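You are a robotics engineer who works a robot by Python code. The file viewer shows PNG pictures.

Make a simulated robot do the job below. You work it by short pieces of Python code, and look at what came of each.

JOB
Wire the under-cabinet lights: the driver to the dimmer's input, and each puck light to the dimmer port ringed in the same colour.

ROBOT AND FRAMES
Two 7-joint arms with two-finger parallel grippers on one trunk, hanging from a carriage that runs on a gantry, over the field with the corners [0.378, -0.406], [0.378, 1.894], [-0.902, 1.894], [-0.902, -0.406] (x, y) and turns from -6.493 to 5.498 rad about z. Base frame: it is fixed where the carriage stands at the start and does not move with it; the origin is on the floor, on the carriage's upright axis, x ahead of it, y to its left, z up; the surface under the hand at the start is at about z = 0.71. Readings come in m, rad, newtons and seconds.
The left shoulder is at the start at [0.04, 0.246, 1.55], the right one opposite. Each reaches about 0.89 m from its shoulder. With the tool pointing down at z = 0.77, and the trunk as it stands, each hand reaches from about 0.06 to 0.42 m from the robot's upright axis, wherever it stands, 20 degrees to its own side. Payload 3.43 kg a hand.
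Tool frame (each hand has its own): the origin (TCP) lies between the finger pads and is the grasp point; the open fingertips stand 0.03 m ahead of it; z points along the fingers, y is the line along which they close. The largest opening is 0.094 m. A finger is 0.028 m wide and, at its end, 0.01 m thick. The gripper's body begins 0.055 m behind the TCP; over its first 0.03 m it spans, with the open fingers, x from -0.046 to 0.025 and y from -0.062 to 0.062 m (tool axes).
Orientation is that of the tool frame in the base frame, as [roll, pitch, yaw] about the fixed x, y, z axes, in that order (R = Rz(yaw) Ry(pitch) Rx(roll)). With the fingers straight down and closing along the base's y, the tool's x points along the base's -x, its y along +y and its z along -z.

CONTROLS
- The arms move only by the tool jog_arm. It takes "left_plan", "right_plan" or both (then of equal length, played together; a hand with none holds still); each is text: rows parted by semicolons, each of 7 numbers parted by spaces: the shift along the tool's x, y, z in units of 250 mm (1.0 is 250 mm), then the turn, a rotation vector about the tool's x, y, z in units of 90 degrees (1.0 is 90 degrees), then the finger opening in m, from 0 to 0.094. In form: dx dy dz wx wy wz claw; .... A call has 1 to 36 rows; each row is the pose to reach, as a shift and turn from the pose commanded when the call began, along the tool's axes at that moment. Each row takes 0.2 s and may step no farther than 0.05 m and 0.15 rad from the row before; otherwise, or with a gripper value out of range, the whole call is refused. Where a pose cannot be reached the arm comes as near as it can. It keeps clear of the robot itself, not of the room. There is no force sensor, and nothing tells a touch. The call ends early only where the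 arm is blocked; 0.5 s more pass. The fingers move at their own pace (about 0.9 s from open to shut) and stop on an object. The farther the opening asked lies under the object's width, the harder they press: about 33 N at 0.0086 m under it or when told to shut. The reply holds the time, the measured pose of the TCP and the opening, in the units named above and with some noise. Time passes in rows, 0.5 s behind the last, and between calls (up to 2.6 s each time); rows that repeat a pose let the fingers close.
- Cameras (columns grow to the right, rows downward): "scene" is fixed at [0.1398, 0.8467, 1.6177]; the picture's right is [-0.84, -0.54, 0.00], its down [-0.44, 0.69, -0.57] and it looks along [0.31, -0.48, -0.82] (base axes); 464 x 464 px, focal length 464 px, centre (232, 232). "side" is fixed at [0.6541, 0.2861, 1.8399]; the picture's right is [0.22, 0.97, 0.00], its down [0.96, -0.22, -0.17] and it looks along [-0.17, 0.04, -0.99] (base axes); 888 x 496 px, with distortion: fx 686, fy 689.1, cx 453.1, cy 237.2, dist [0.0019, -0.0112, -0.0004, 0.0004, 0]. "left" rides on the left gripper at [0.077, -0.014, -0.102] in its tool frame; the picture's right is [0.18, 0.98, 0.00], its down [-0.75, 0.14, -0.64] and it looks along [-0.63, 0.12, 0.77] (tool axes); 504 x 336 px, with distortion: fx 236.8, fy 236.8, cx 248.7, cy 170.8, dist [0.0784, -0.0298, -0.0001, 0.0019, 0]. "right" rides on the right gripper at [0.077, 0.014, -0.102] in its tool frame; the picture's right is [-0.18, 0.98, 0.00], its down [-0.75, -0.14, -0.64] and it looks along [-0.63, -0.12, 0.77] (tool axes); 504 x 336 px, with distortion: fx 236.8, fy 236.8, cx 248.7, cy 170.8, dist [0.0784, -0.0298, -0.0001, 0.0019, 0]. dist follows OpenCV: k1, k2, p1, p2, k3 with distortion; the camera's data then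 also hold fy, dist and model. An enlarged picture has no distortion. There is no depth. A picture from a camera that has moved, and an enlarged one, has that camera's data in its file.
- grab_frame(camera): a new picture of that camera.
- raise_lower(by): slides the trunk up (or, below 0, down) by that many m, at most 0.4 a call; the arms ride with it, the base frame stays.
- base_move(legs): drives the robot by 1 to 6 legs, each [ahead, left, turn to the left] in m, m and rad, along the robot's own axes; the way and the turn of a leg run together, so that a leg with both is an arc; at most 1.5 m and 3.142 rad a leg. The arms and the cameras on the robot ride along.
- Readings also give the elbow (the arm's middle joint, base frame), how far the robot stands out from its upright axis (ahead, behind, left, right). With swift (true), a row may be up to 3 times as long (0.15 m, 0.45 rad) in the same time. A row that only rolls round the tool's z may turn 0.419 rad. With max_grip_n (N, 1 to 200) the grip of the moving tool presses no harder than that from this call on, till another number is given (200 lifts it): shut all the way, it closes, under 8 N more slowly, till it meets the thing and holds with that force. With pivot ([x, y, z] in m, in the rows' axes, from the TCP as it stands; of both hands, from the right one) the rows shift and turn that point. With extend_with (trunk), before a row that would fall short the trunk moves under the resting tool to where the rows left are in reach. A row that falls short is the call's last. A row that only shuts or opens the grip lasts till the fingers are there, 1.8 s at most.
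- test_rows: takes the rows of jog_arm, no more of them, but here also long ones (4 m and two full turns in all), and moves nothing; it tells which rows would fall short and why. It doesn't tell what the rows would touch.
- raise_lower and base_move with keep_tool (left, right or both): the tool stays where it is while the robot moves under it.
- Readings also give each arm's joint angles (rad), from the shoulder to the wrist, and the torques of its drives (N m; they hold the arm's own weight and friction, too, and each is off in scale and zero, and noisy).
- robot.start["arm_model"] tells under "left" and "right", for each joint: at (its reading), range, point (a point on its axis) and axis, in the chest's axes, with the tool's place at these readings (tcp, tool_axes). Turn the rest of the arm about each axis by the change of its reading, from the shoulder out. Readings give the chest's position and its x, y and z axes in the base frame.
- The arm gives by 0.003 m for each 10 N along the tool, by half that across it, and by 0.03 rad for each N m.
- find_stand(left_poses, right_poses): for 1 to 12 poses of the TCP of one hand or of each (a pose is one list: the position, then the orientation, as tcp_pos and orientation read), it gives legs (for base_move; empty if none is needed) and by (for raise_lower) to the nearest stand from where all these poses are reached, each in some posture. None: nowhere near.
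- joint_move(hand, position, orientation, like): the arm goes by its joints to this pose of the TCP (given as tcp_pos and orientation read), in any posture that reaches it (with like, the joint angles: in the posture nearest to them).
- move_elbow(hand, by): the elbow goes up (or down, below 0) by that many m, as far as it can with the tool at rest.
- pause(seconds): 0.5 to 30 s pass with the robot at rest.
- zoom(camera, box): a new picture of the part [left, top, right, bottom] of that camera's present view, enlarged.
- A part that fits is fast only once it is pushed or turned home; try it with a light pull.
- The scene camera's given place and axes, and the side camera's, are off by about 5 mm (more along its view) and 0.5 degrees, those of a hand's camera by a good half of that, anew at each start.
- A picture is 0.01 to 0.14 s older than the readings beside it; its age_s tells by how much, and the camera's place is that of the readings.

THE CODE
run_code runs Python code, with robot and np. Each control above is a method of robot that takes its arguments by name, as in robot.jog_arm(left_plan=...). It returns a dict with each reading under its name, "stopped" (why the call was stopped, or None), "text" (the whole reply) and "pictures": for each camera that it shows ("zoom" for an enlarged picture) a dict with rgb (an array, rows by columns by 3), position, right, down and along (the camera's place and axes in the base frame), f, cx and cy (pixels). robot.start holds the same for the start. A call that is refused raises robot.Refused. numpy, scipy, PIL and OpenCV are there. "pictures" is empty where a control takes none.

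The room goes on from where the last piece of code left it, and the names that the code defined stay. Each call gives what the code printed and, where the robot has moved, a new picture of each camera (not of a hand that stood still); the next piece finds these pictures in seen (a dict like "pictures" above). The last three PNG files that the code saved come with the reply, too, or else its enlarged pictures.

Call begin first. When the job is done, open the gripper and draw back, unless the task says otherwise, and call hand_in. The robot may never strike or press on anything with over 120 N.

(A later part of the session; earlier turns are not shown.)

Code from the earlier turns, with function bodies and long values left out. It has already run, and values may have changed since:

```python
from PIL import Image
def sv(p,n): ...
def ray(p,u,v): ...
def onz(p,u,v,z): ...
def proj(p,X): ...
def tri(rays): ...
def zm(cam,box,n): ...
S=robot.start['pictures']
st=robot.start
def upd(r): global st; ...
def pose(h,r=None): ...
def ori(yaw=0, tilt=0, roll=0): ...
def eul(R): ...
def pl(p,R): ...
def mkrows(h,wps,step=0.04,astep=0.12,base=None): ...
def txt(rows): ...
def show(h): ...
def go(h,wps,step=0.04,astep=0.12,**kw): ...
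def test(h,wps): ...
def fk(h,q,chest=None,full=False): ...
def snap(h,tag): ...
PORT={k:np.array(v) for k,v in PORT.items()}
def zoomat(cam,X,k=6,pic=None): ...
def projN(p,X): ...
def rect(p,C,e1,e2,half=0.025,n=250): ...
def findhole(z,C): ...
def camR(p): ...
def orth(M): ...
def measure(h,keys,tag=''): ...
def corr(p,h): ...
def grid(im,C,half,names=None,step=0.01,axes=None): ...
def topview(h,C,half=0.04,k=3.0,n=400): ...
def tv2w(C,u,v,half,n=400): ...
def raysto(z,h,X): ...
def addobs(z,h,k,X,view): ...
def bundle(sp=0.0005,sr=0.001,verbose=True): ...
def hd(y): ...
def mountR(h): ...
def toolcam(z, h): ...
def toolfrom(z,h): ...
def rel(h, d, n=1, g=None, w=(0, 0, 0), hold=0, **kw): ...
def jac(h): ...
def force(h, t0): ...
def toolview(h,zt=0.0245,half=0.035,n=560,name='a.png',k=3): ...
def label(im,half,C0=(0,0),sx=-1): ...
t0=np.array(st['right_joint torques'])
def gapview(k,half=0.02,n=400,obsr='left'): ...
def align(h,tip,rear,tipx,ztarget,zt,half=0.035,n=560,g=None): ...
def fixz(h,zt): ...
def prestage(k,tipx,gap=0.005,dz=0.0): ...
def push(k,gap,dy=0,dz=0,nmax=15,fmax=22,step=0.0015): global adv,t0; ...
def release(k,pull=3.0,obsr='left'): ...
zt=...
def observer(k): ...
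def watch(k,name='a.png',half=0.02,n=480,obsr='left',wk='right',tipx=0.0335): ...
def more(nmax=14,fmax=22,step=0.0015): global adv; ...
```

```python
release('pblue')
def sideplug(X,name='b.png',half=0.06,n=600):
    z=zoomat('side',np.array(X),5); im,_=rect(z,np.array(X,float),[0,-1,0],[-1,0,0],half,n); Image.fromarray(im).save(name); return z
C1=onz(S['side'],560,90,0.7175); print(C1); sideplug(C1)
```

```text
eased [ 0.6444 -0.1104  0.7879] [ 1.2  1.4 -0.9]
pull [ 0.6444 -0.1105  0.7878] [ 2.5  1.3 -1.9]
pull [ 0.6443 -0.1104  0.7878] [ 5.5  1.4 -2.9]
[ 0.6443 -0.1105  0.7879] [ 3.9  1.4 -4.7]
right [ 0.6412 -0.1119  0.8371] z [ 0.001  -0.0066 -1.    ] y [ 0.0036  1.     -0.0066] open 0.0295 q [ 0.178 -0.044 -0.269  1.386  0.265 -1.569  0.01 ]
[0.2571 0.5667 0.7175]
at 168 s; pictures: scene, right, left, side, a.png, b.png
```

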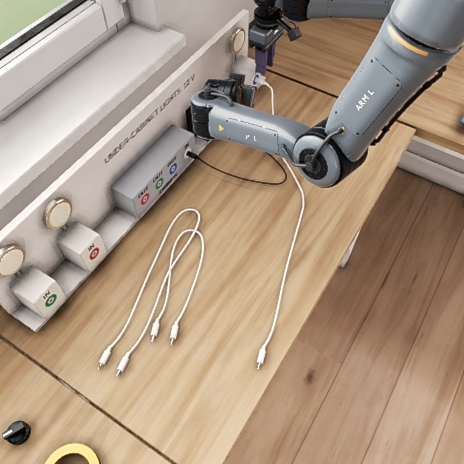

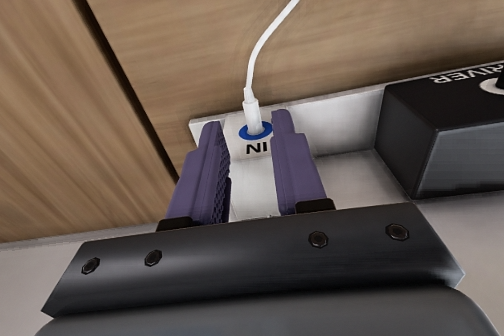

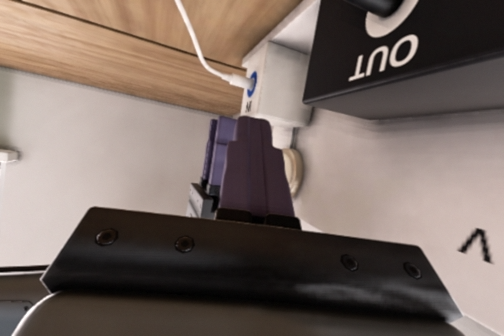

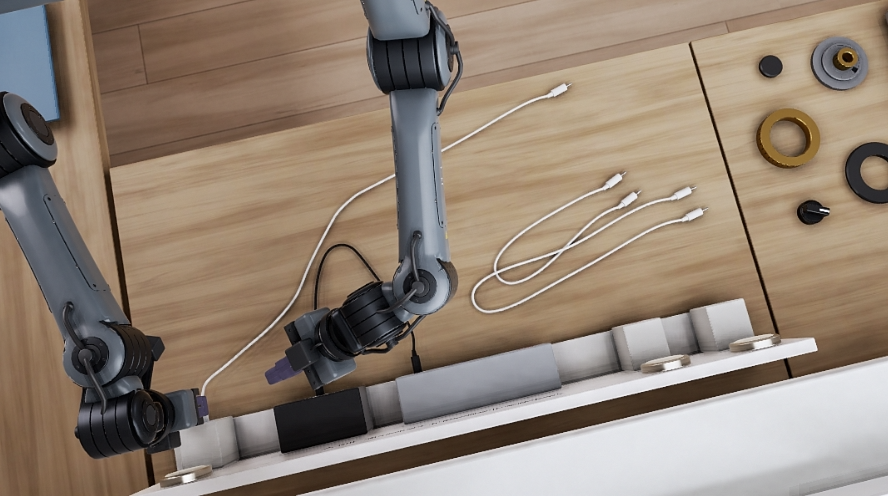

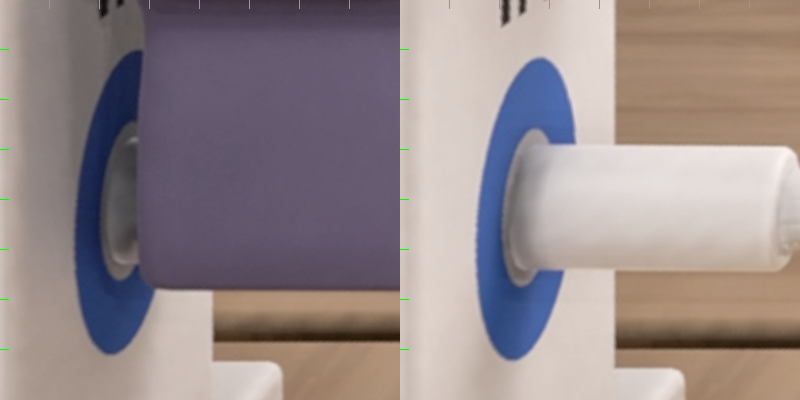

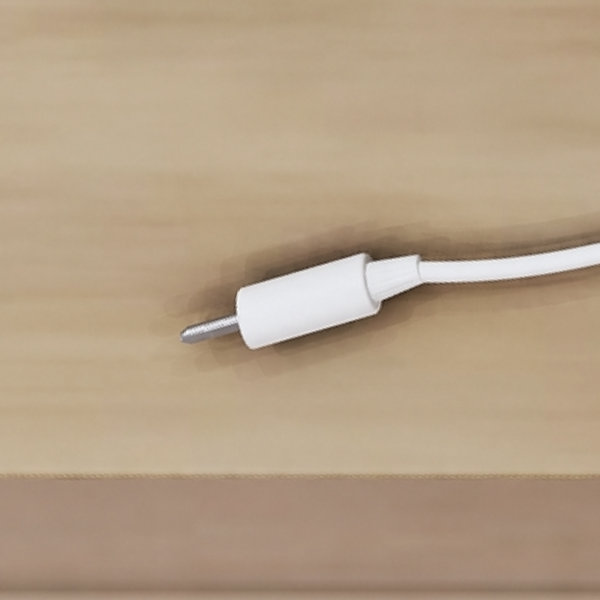

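```python
def travel_pose():
    c=np.array(st['chest position'])
    p,R=pose('right'); go('right',[([p[0]-0.03,p[1],0.88],R,0.032),([c[0]+0.39,c[1]-0.21,0.88],ori(20),0.032)])
    p,R=pose('left'); go('left',[([p[0]-0.01,p[1],0.90],R,0.0),([c[0]+0.42,c[1]+0.05,0.93],ori(-70,55),0.0)])
def base_to(x,y,**kw):
    c=np.array(st['chest position']); r=upd(robot.base_move(legs=[[float(x-c[0]),float(y-c[1]),0]],**kw)); print('base',st['robot x, y, heading'],st['chest position'])
def hover(Cc,yaw,g=0.032):
    global zt
    G=np.array(Cc)-0.007*hd(yaw); p,R=pose('right'); y0=np.degrees(np.arctan2(-R[1,0],-R[0,0]))
    wp=[([(p[0]+G[0])/2,(p[1]+G[1])/2,0.86],ori((y0+yaw)/2),g),([G[0],G[1],0.81],ori(yaw),g),([G[0],G[1],0.765],ori(yaw),g,0.015)]
    r=test('right',wp+[([G[0],G[1],0.742],ori(yaw))])
    if 'every row' in r['text']:
        go('right',wp); upd(robot.pause(seconds=0.5)); show('right')
        zt=pose('right')[0][2]-0.7175; I,z=toolview('right',zt=zt)
travel_pose(); base_to(0.02,0.79)
hover([0.253,0.5587],105.6)
```

```text
base [0.0238, 0.7809, 0.0] [0.0219, 0.7831, 1.3856]
Traceback (most recent call last):
  File "code44", line 17, in <module>
    hover([0.253,0.5587],105.6)
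    ~~~~~^^^^^^^^^^^^^^^^^^^^^^
  File "code44", line 10, in hover
    G=np.array(Cc)-0.007*hd(yaw); p,R=pose('right'); y0=np.degrees(np.arctan2(-R[1,0],-R[0,0]))
      ~~~~~~~~~~~~^~~~~~~~~~~~~~
ValueError: operands could not be broadcast together with shapes (2,) (3,)
at 175 s; pictures: scene, right, left, side
```

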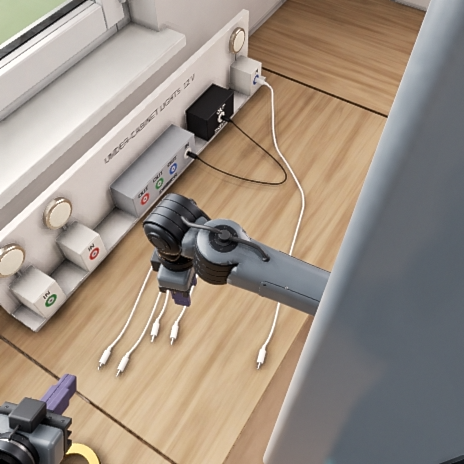

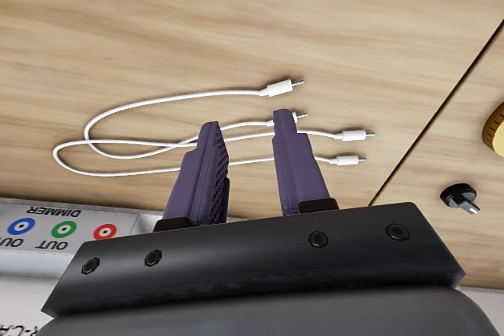

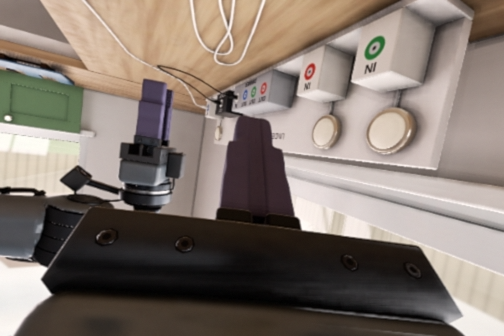

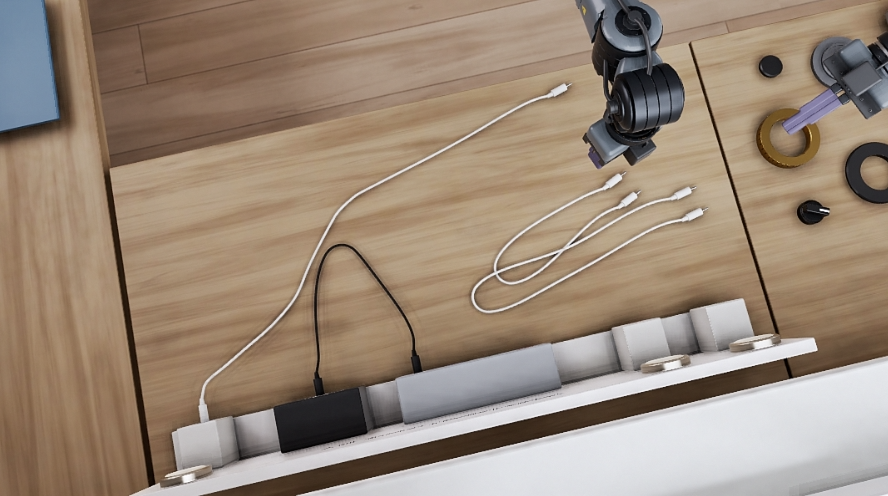

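```python
measure('left',['pgreen','pred','red'],'l6')
hover([0.253,0.5587,0.7175],105.6)
```

```text
l6 {'pgreen': ([0.7017, 0.765], 4.4), 'pred': ([0.571, 0.7641], 4.2), 'red': ([0.3943, 0.763], 3.5)}
every row is in reach
right [0.2557 0.5514 0.7653] z [ 0.0021 -0.0015 -1.    ] y [-0.9644 -0.2646 -0.0016] open 0.0317 q [-0.497  0.192 -0.098  1.829 -0.435 -1.285 -1.244]
at 179 s; pictures: scene, right, side, a.png
```

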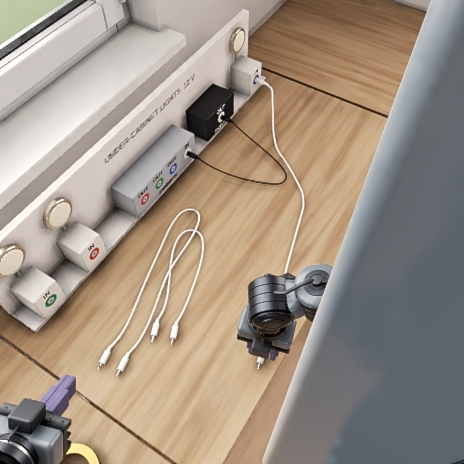

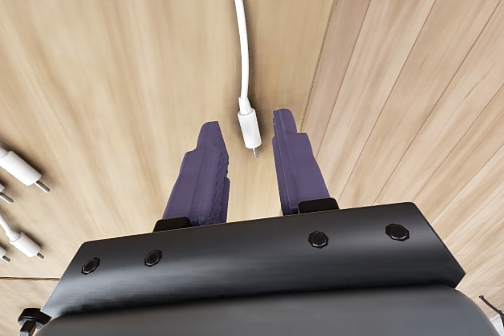

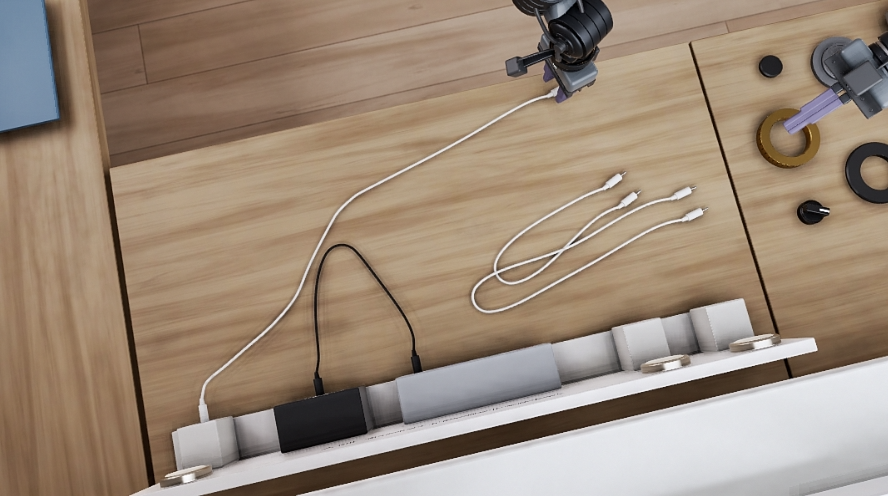

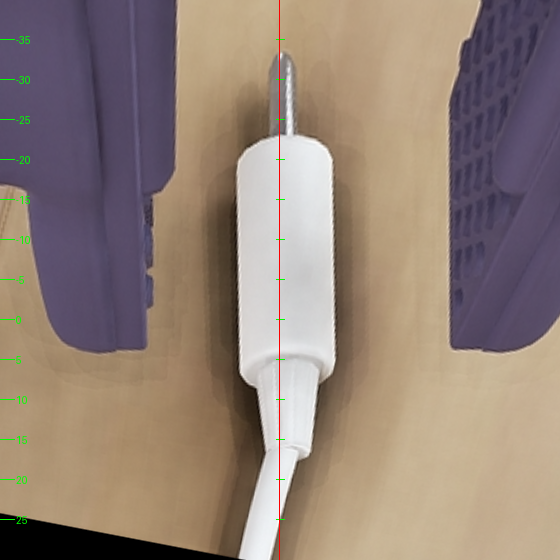

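```python
def grasp(tip,rear):
    G,yaw=align('right',tip,rear,-0.0343,0.744,zt); fixz('right',0.742)
    I1,z=toolview('right',name=None)
    rel('right',[0,0,0],1,g=0.0,hold=3); show('right')
    I2,z=toolview('right',name=None)
    Image.fromarray(np.hstack([I1,I2])).save('a.png')
grasp((282.5,52),(288,372))
```

```text
plug tip [0.2469 0.5836 0.7174] yaw 106.32827432581655
z 0.7437 0.7442 0.7435
z 0.7421 0.7408 0.7417
right [0.2555 0.5523 0.7421] z [-0.0003 -0.0011 -1.    ] y [-0.9592 -0.2829  0.0006] open 0.0107 q [-0.469  0.218 -0.143  1.749 -0.375 -1.225 -1.278]
at 183 s; pictures: scene, right, side, a.png
```

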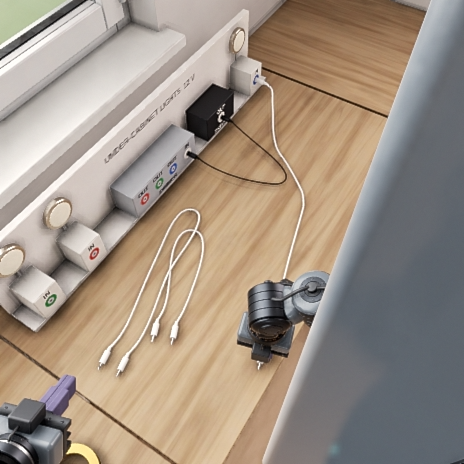

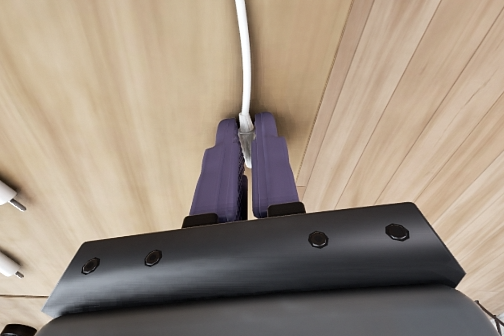

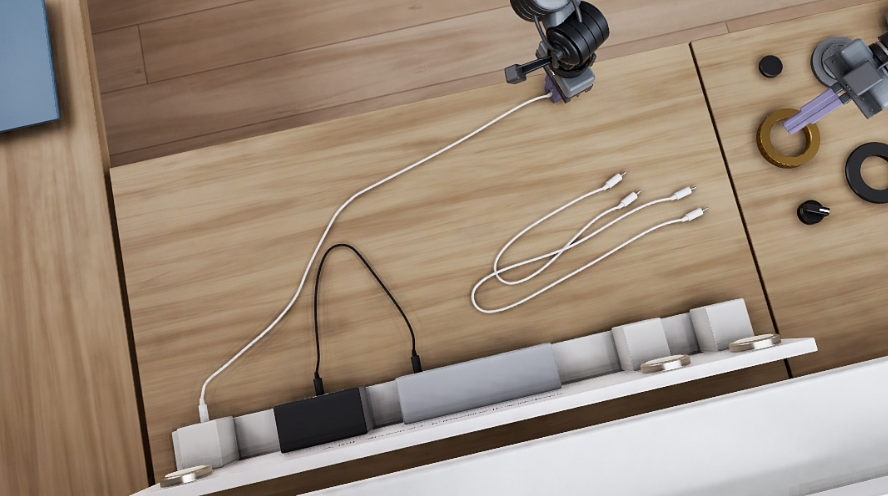

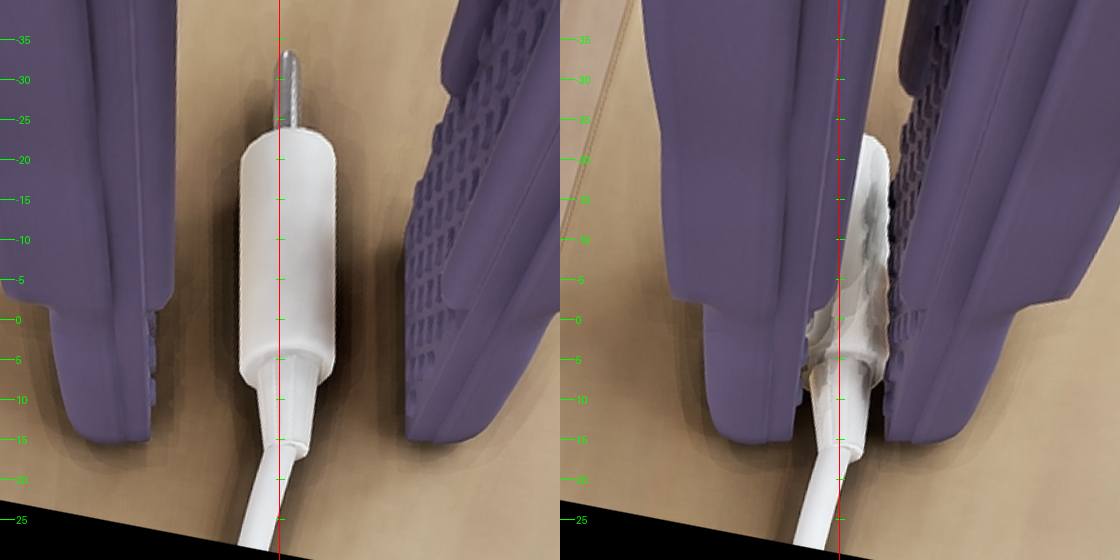

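```python
rel('right',[0.008,-0.02,0.05],4)
go('right',[([0.33,0.49,0.81],ori(65)),([0.40,0.46,0.81],ori(20))],step=0.025); show('right')
r=upd(robot.base_move(legs=[[0.06,-0.176,0]])); show('right')
go('right',[([0.50,PORT['blue'][1],0.81],ori(0))],step=0.02)
base_to(0.16,0.43,keep_tool='right'); show('right')
go('right',[([0.57,PORT['blue'][1],0.80],ori(0))],step=0.02)
observer('blue')
prestage('blue',0.0325,0.005,dz=0.0006)
z,z2=watch('blue')
```

```text
right [0.3994 0.4599 0.8096] z [-0.0001 -0.0028 -1.    ] y [-0.3406  0.9402 -0.0026] open 0.0107 q [-0.124 -0.024  0.209  1.655  0.028 -1.527 -0.588]
right [0.4584 0.2827 0.8099] z [-0.0002  0.0006 -1.    ] y [-0.3453  0.9385  0.0006] open 0.0107 q [-0.124 -0.028  0.215  1.655  0.024 -1.529 -0.593]
base [0.1586, 0.4266, -0.006] [0.1598, 0.4294, 1.3856]
right [0.5014 0.2843 0.8113] z [-0.     -0.0026 -1.    ] y [ 0.0016  1.     -0.0026] open 0.0107 q [-0.188  0.061 -0.398  1.723  0.401 -1.522  0.   ]
left [0.6156 0.4402 0.8479] z [ 0.1962 -0.7954 -0.5735] y [ 0.9706  0.2409 -0.0021] open 0.0 q [ 0.175  0.117 -0.225  1.23  -1.077 -0.387 -0.117]
right [0.6284 0.2835 0.7857] z [-0.     -0.0026 -1.    ] y [ 0.0016  1.     -0.0026] open 0.0107 q [ 0.162 -0.084 -0.237  1.248  0.295 -1.419 -0.045]
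tool by cam [0.6265 0.2847 0.7857] axis pt [0.66   0.2846 0.7612] port [0.6652 0.2843 0.7614]
at 200 s; pictures: scene, right, left, side, a.png
```

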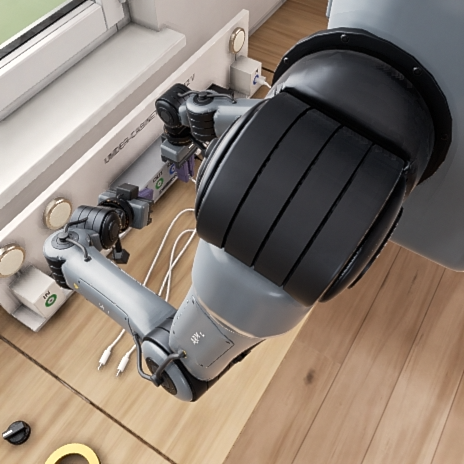

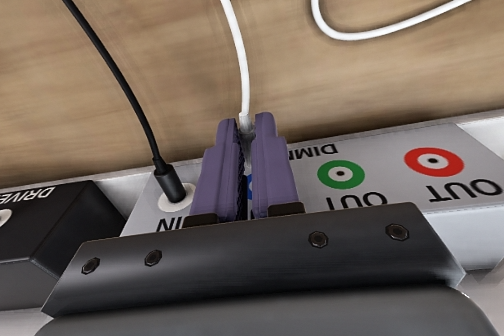

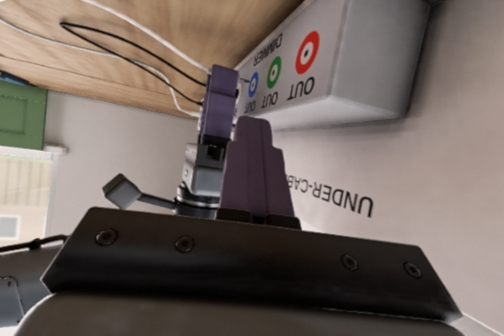

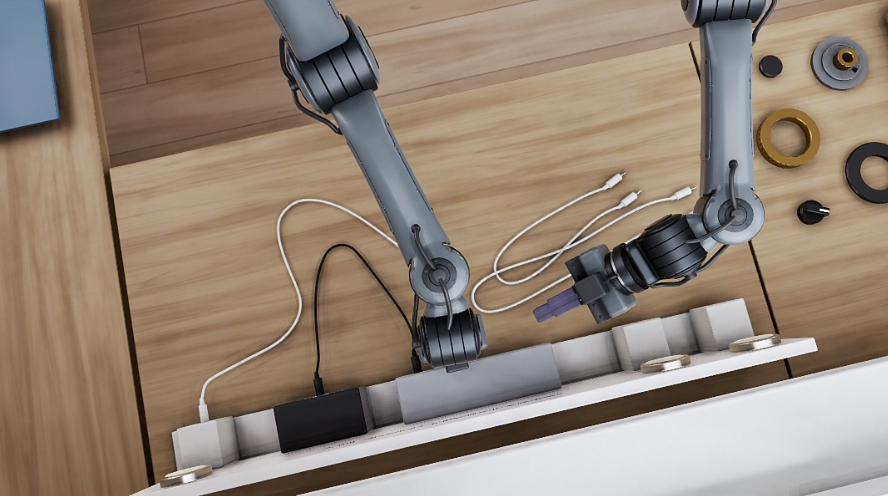

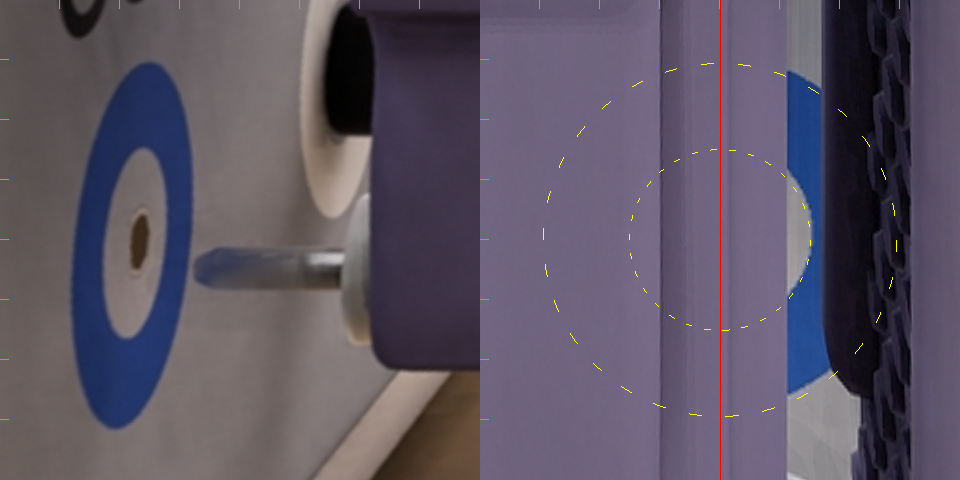

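```python
rel('right',[0.0015,0,0.0021],1,hold=2); show('right')
z,z2=watch('blue')
```

```text
right [0.628  0.2834 0.7862] z [-0.     -0.0026 -1.    ] y [ 0.0016  1.     -0.0026] open 0.0107 q [ 0.166 -0.082 -0.237  1.251  0.297 -1.424 -0.045]
tool by cam [0.6287 0.2843 0.7858] axis pt [0.6622 0.2842 0.7612] port [0.6652 0.2843 0.7614]
at 200 s; pictures: scene, side, a.png
```

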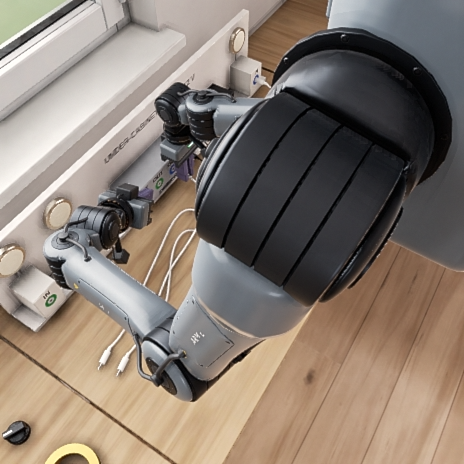

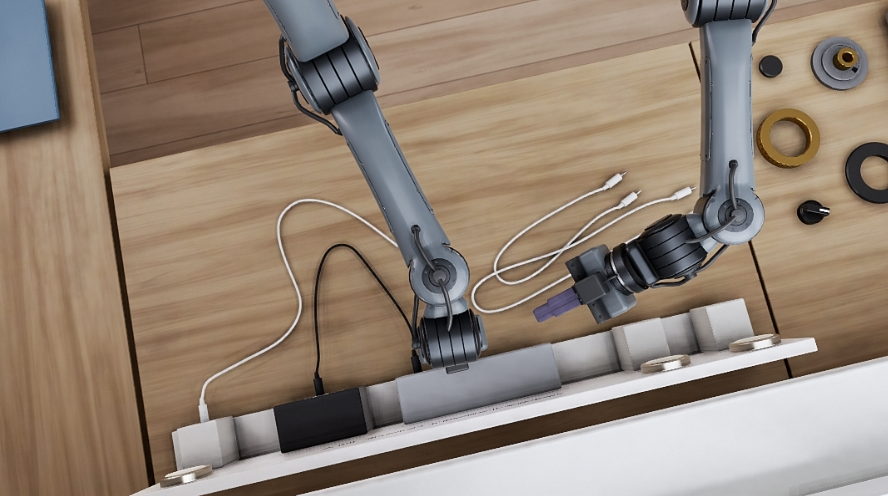

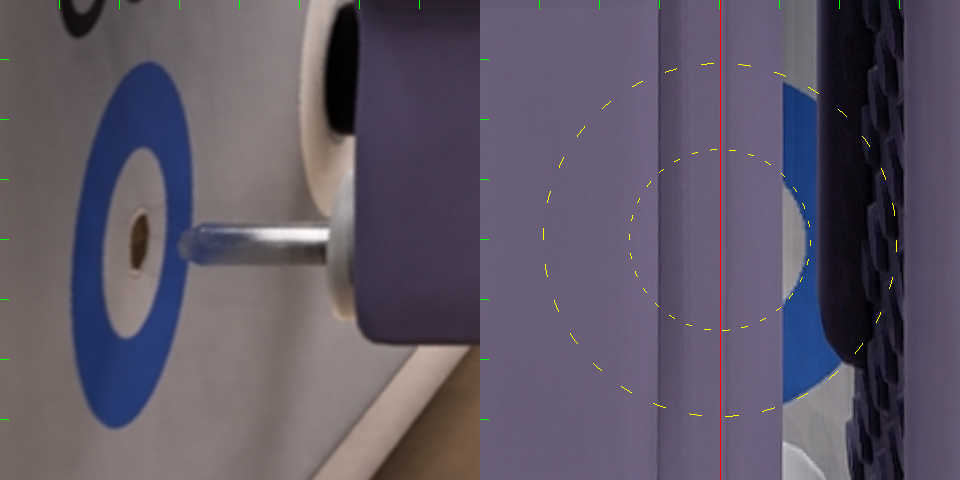

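```python
def insert(k,gap,dy,dz):
    push(k,gap,dy,dz,nmax=6,fmax=9)
    if force('right',t0)[0]>-9: more()
    return watch(k)
z,z2=insert('blue',0.0032,0.0003,0.0003)
```

```text
[0.6297 0.2842 0.7883]
1.5 [0.6315 0.2836 0.7879] [-0.4 -0.1  0.1]
3.0 [0.6334 0.284  0.7891] [ 0.1  0.6 -0.4]
4.5 [0.6333 0.2844 0.789 ] [-1.4 -0.7 -0.9]
6.0 [0.6355 0.284  0.7877] [-3.6 -0.7  0.4]
7.5 [0.6356 0.2842 0.7883] [-5.4 -0.7  1.9]
9.0 [0.638  0.284  0.7881] [-5.3 -0.3  1.9]
10.5 [0.6393 0.2835 0.7879] [-4.8 -0.5  1.8]
12.0 [0.6398 0.2833 0.7878] [-6.4 -1.1  2. ]
13.5 [0.64   0.2835 0.787 ] [-9.5 -0.5  5. ]
15.0 [0.6417 0.2839 0.7875] [-12.1   0.1   5.6]
16.5 [0.642  0.2839 0.7875] [-13.7  -0.1   6.1]
18.0 [0.6424 0.2845 0.7882] [-16.5  -0.2   7. ]
19.5 [0.6461 0.2836 0.787 ] [-13.7  -0.6   5.5]
21.0 [0.6462 0.2837 0.7883] [-14.9  -1.    6.6]
22.5 [0.6463 0.2837 0.7883] [-17.9  -0.1   7.9]
24.0 [0.6464 0.2837 0.7883] [-22.5  -0.6  10.1]
tool by cam [0.6467 0.2832 0.7878] axis pt [0.6799 0.2832 0.7628] port [0.6652 0.2843 0.7614]
at 210 s; pictures: scene, right, left, side, a.png
```

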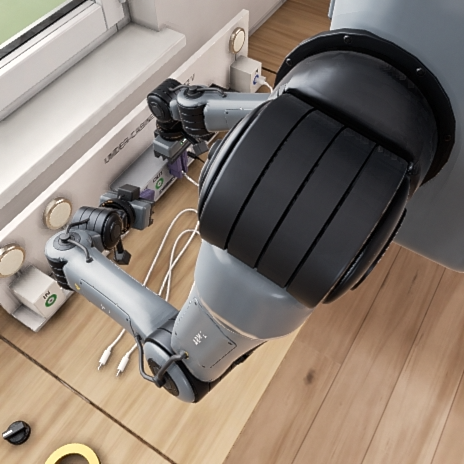

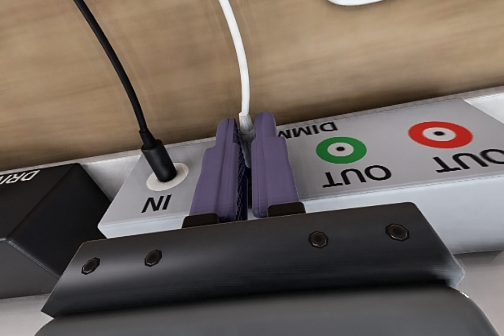

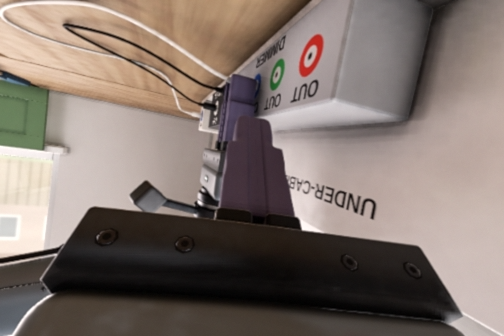

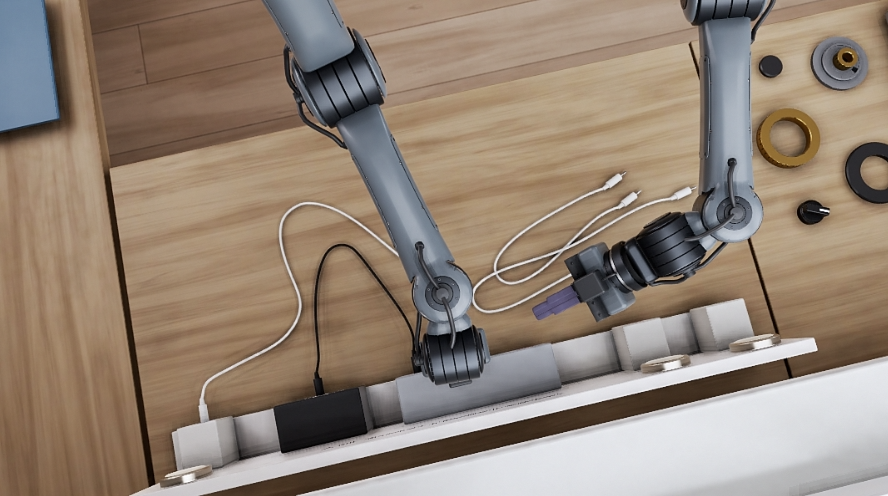

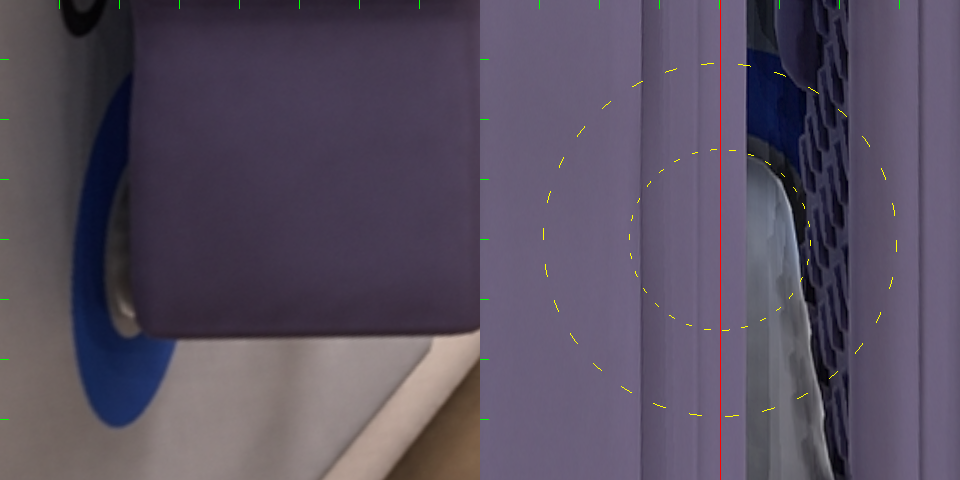

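```python
release('blue')
import shutil; shutil.copy('a.png','b.png')
travel_pose(); base_to(0.16,0.89)
measure('right',['pgreen','pred'],'r5'); measure('left',['pgreen','pred'],'l7')
hover([0.5145,0.724,0.7175],101.3)
```

```text
eased [0.6461 0.2837 0.788 ] [-4.   1.4  0.2]
pull [0.646  0.2837 0.788 ] [ 1.1  1.8 -1.7]
pull [0.646  0.2836 0.788 ] [ 2.4  1.6 -1.8]
pull [0.6459 0.2837 0.7879] [ 5.2  1.6 -2.8]
[0.646  0.2836 0.788 ] [ 3.5  1.6 -2.1]
right [0.6427 0.2846 0.8368] z [ 0.003   0.0036 -1.    ] y [-0.0006  1.      0.0036] open 0.0294 q [ 0.188 -0.058 -0.267  1.37   0.309 -1.564 -0.038]
base [0.1633, 0.8889, -0.003] [0.161, 0.8877, 1.3864]
r5 {'pgreen': ([0.6997, 0.7645], 4.6), 'pred': ([0.5694, 0.7648], 4.5)}
l7 {'pgreen': ([0.7021, 0.7645], 4.0), 'pred': ([0.5704, 0.7634], 3.2)}
every row is in reach
right [0.5158 0.7172 0.765 ] z [ 0.0016  0.0003 -1.    ] y [-0.9805 -0.1965 -0.0016] open 0.0316 q [-0.133  0.103 -0.227  1.552 -0.382 -1.386 -1.161]
at 226 s; pictures: scene, right, left, side, b.png, a.png
```

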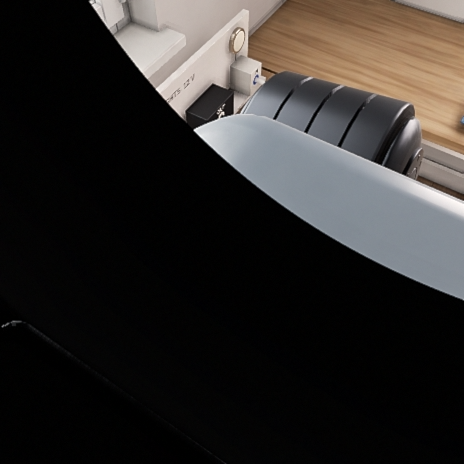

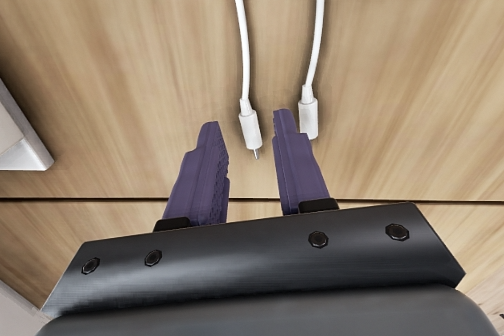

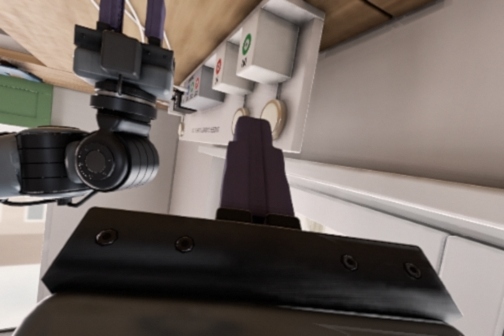

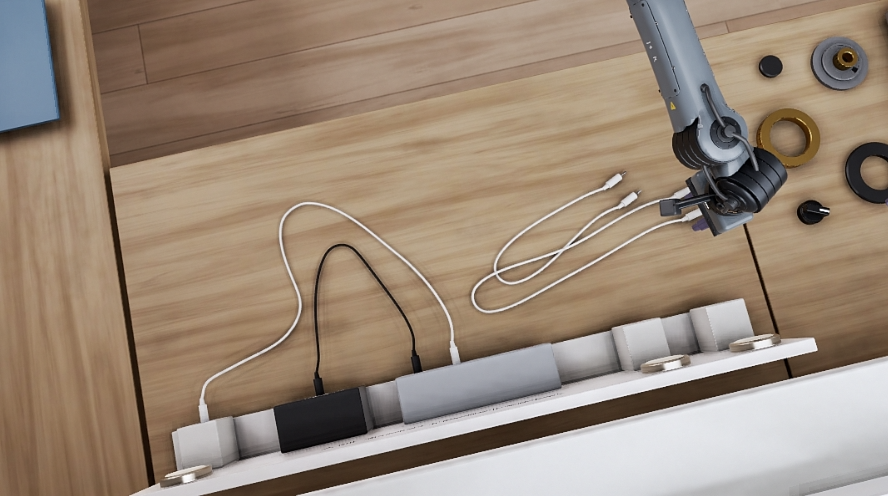

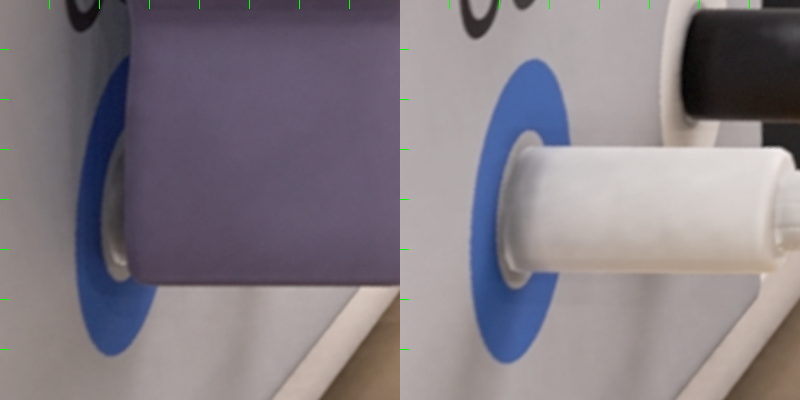

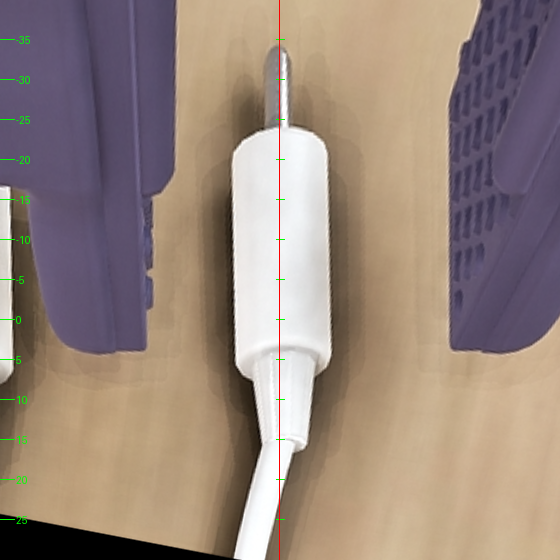

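```python
grasp((277.5,45),(283.5,365)); shutil.copy('a.png','b.png')
cal,P,e=bundle(verbose=False); print({k:P[k] for k in ['pgreen','pred','red','green']})
PORT['pgreen']=np.array([0.6648,P['pgreen'][1],0.7614])
rel('right',[0,0,0.05],4)
go('right',[([0.54,0.71,0.81],ori(50)),([0.57,PORT['pgreen'][1],0.80],ori(0))],step=0.02); show('right')
base_to(0.16,0.85,keep_tool='right'); show('right'); show('left')
```

```text
plug tip [0.5085 0.7507 0.7175] yaw 102.40706336488967
z 0.7444 0.7432 0.7442
z 0.7423 0.7408 0.7426
right [0.5162 0.7174 0.7423] z [ 0.0025  0.0006 -1.    ] y [-0.9768 -0.2141 -0.0026] open 0.0108 q [-0.105  0.124 -0.267  1.466 -0.365 -1.314 -1.159]
{'pgreen': array([0.6646, 0.6994, 0.7624]), 'pred': array([0.6647, 0.5696, 0.7622]), 'red': array([0.6649, 0.3944, 0.762 ]), 'green': array([0.6651, 0.3393, 0.7619])}
right [0.5688 0.6978 0.7986] z [-0.001  -0.0006 -1.    ] y [ 0.0026  1.     -0.0006] open 0.0108 q [-0.035 -0.023 -0.199  1.525  0.361 -1.492 -0.164]
base [0.16, 0.8476, -0.001] [0.1599, 0.8505, 1.3871]
right [0.57   0.6998 0.798 ] z [-0.001  -0.0006 -1.    ] y [-0.0006  1.     -0.0006] open 0.0108 q [-0.009 -0.031 -0.302  1.492  0.398 -1.491 -0.099]
left [0.5799 0.897  0.9275] z [ 0.2803 -0.7673 -0.5768] y [0.9402 0.3406 0.0038] open 0.0 q [-0.028  0.168 -0.101  1.71  -1.194 -0.501  0.173]
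at 235 s; pictures: scene, right, left, side, a.png, b.png
```

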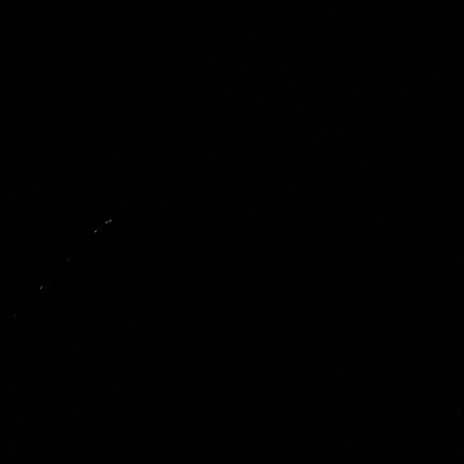

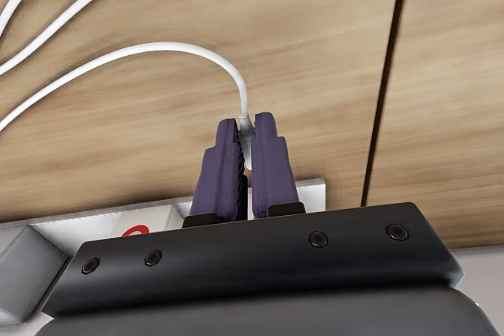

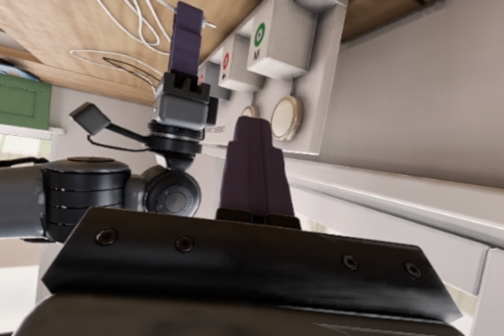

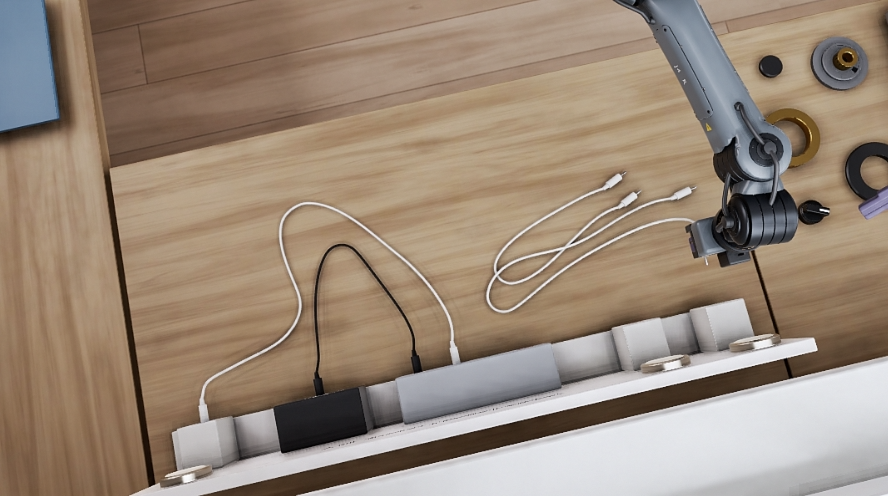

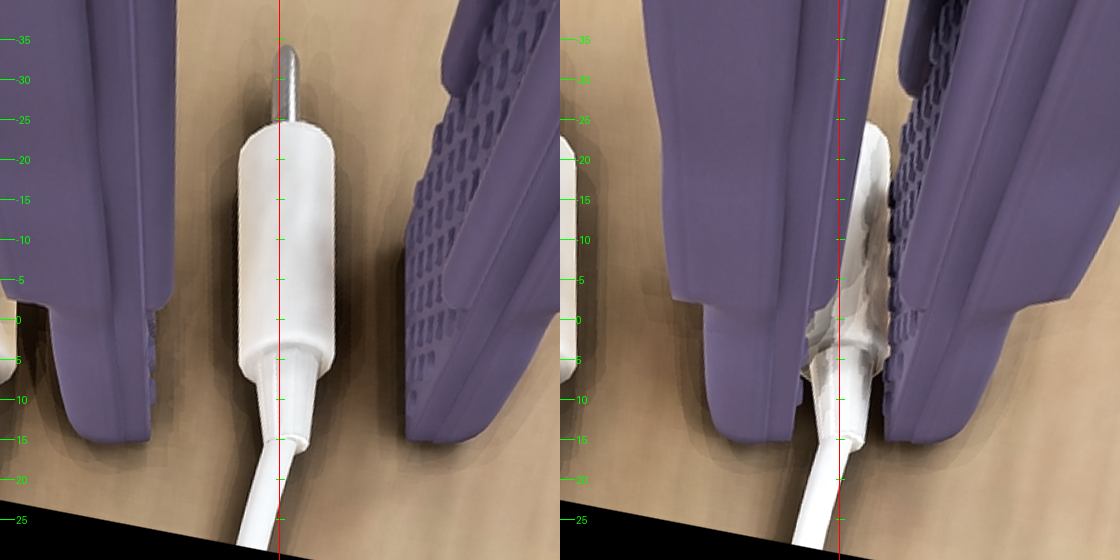

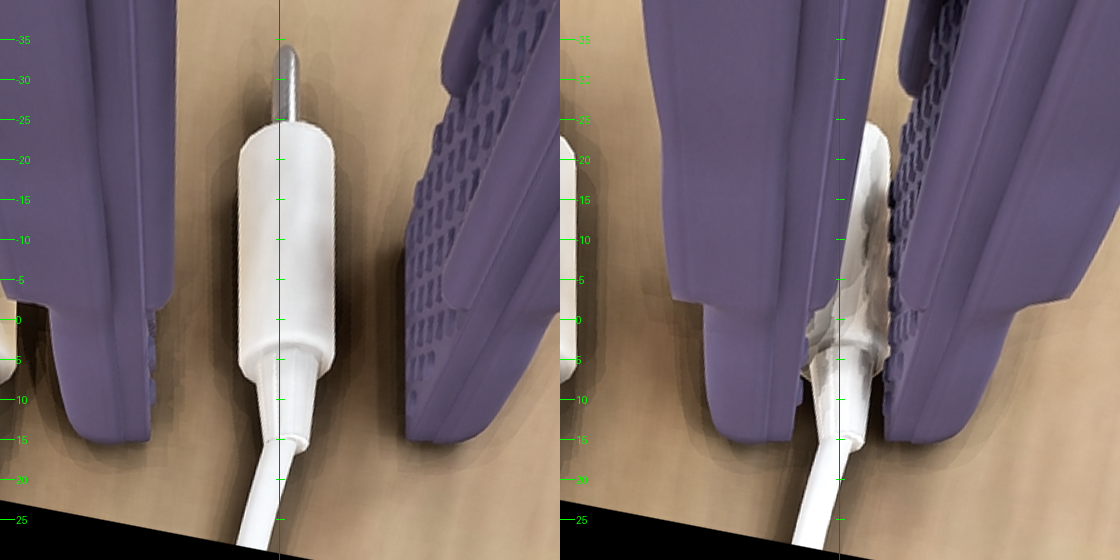

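```python
observer('pgreen')
prestage('pgreen',0.0333,0.005,dz=0.0016)
z,z2=watch('pgreen')
```

```text
left [0.6154 0.8554 0.849 ] z [ 0.1984 -0.7966 -0.5711] y [0.9705 0.2411 0.0009] open 0.0 q [ 0.169  0.112 -0.23   1.236 -1.066 -0.387 -0.12 ]
right [0.6277 0.6988 0.7894] z [-0.001  -0.0006 -1.    ] y [-0.0006  1.     -0.0006] open 0.0108 q [ 0.161 -0.089 -0.227  1.257  0.346 -1.428 -0.108]
tool by cam [0.6273 0.6988 0.7873] axis pt [0.6607 0.6988 0.7626] port [0.6648 0.6994 0.7614]
at 238 s; pictures: scene, right, left, side, a.png
```

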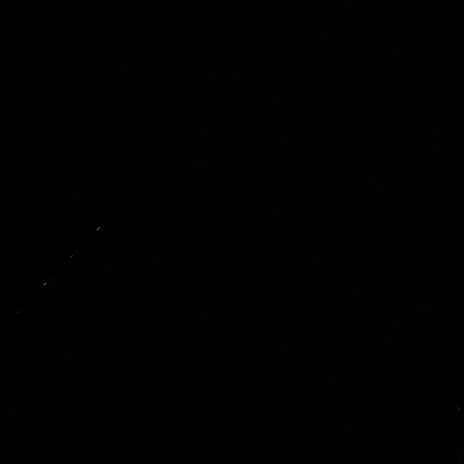

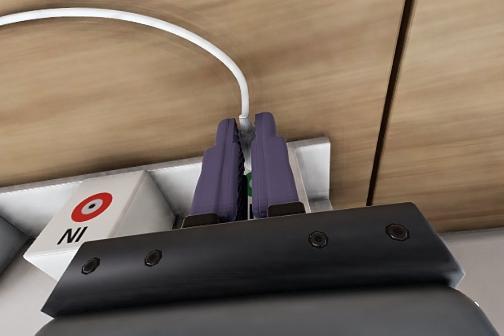

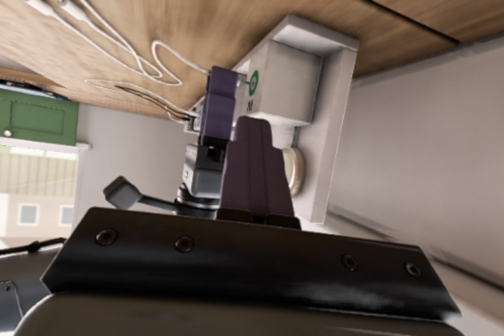

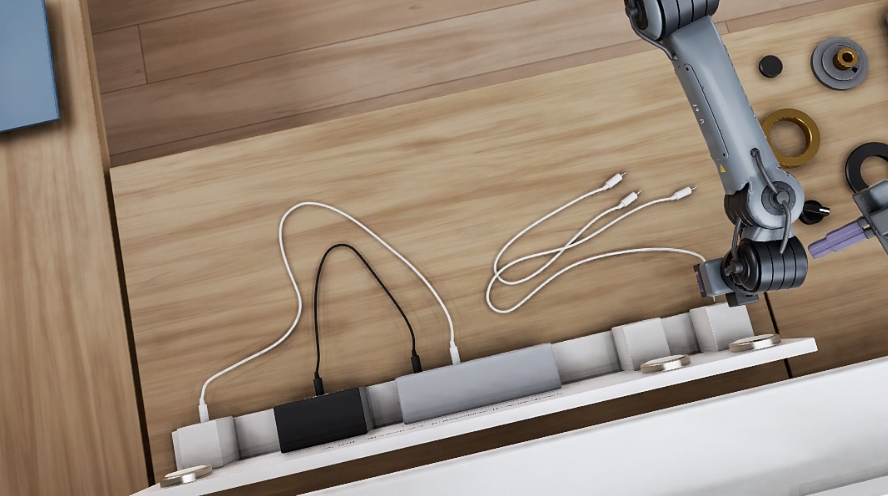

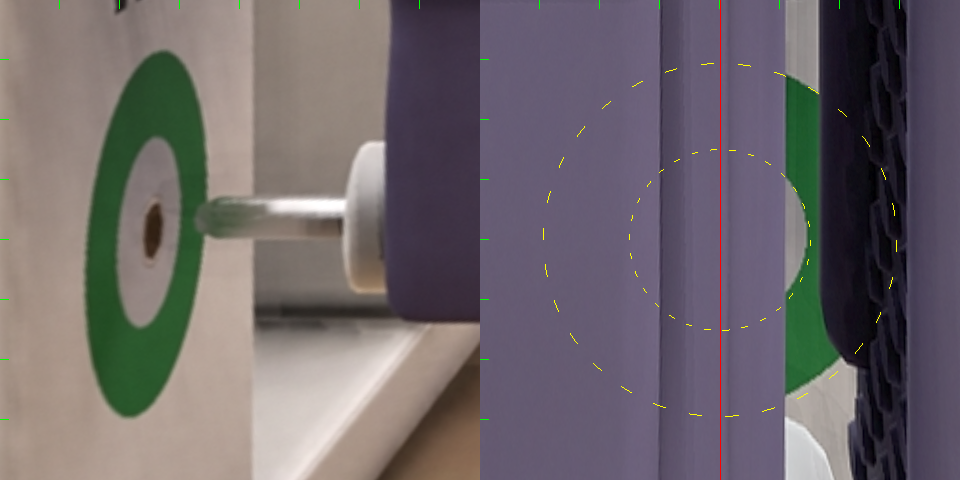

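```python
rel('right',[0.0006,0.0002,-0.001],1,hold=2)
z,z2=watch('pgreen')
```

```text
tool by cam [0.6269 0.6985 0.787 ] axis pt [0.6604 0.6985 0.7624] port [0.6648 0.6994 0.7614]
at 239 s; pictures: scene, side, a.png
```

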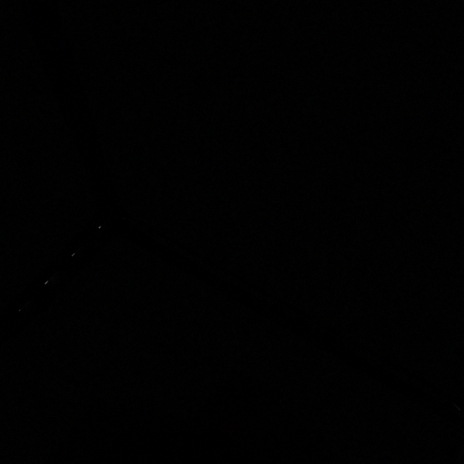

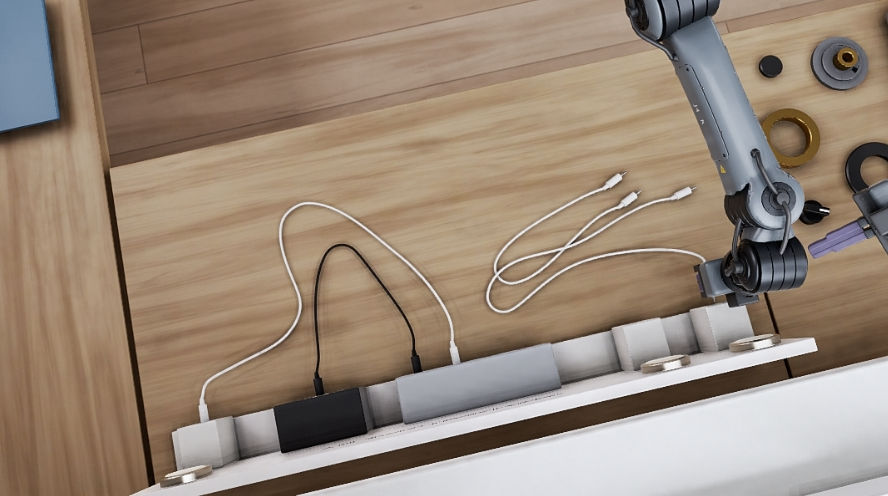

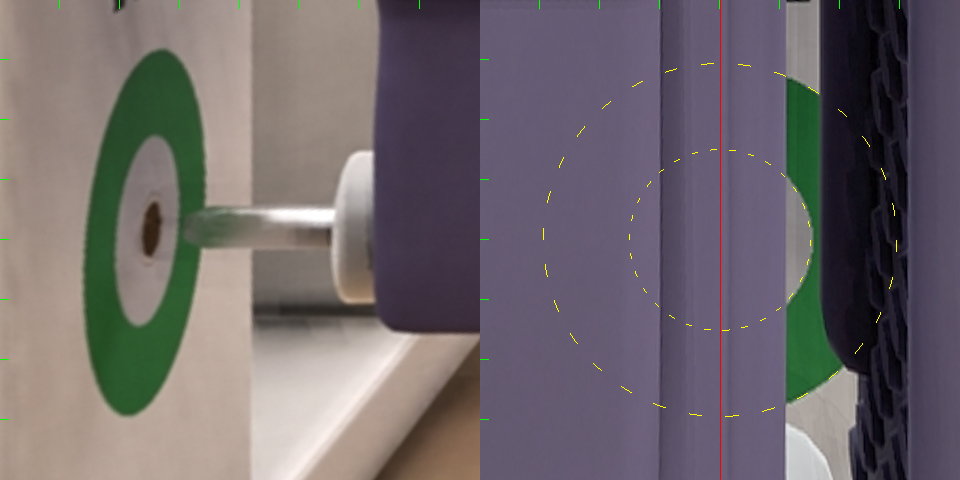

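```python
z,z2=insert('pgreen',0.0027,0,0)
```

```text
[0.6273 0.6988 0.788 ]
1.5 [0.6288 0.6996 0.7874] [-0.5 -0.5  0.4]
3.0 [0.6298 0.699  0.7868] [-0.1 -0.6 -0.7]
4.5 [0.6319 0.6988 0.7876] [-0.5 -0.  -1. ]
6.0 [0.6324 0.6986 0.7878] [-1.7 -1.1 -0.1]
7.5 [0.6323 0.6995 0.7876] [-4.5 -0.5  1.6]
9.0 [0.6355 0.699  0.7877] [-5.5 -0.6  0.9]
10.5 [0.6371 0.6999 0.7873] [-5.6 -1.   1.8]
12.0 [0.6384 0.7003 0.7878] [-5.9 -0.6  2.2]
13.5 [0.6389 0.7003 0.7879] [-7.6  0.2  2.8]
15.0 [0.6399 0.6992 0.7865] [-10.6  -0.9   4.6]
16.5 [0.6405 0.6987 0.7879] [-12.9  -0.3   6. ]
18.0 [0.6409 0.6996 0.7882] [-15.2  -1.1   6.1]
19.5 [0.6428 0.6983 0.787 ] [-14.9  -1.    6. ]
21.0 [0.6448 0.6982 0.7874] [-13.7  -0.3   4.4]
22.5 [0.6449 0.6983 0.7875] [-16.6  -1.5   6.9]
24.0 [0.645  0.6983 0.7875] [-20.2  -1.1   8.4]
25.5 [0.6452 0.6983 0.7875] [-25.8  -2.2  10.8]
tool by cam [0.6453 0.6991 0.7881] axis pt [0.6783 0.6989 0.763 ] port [0.6648 0.6994 0.7614]
at 249 s; pictures: scene, right, left, side, a.png
```

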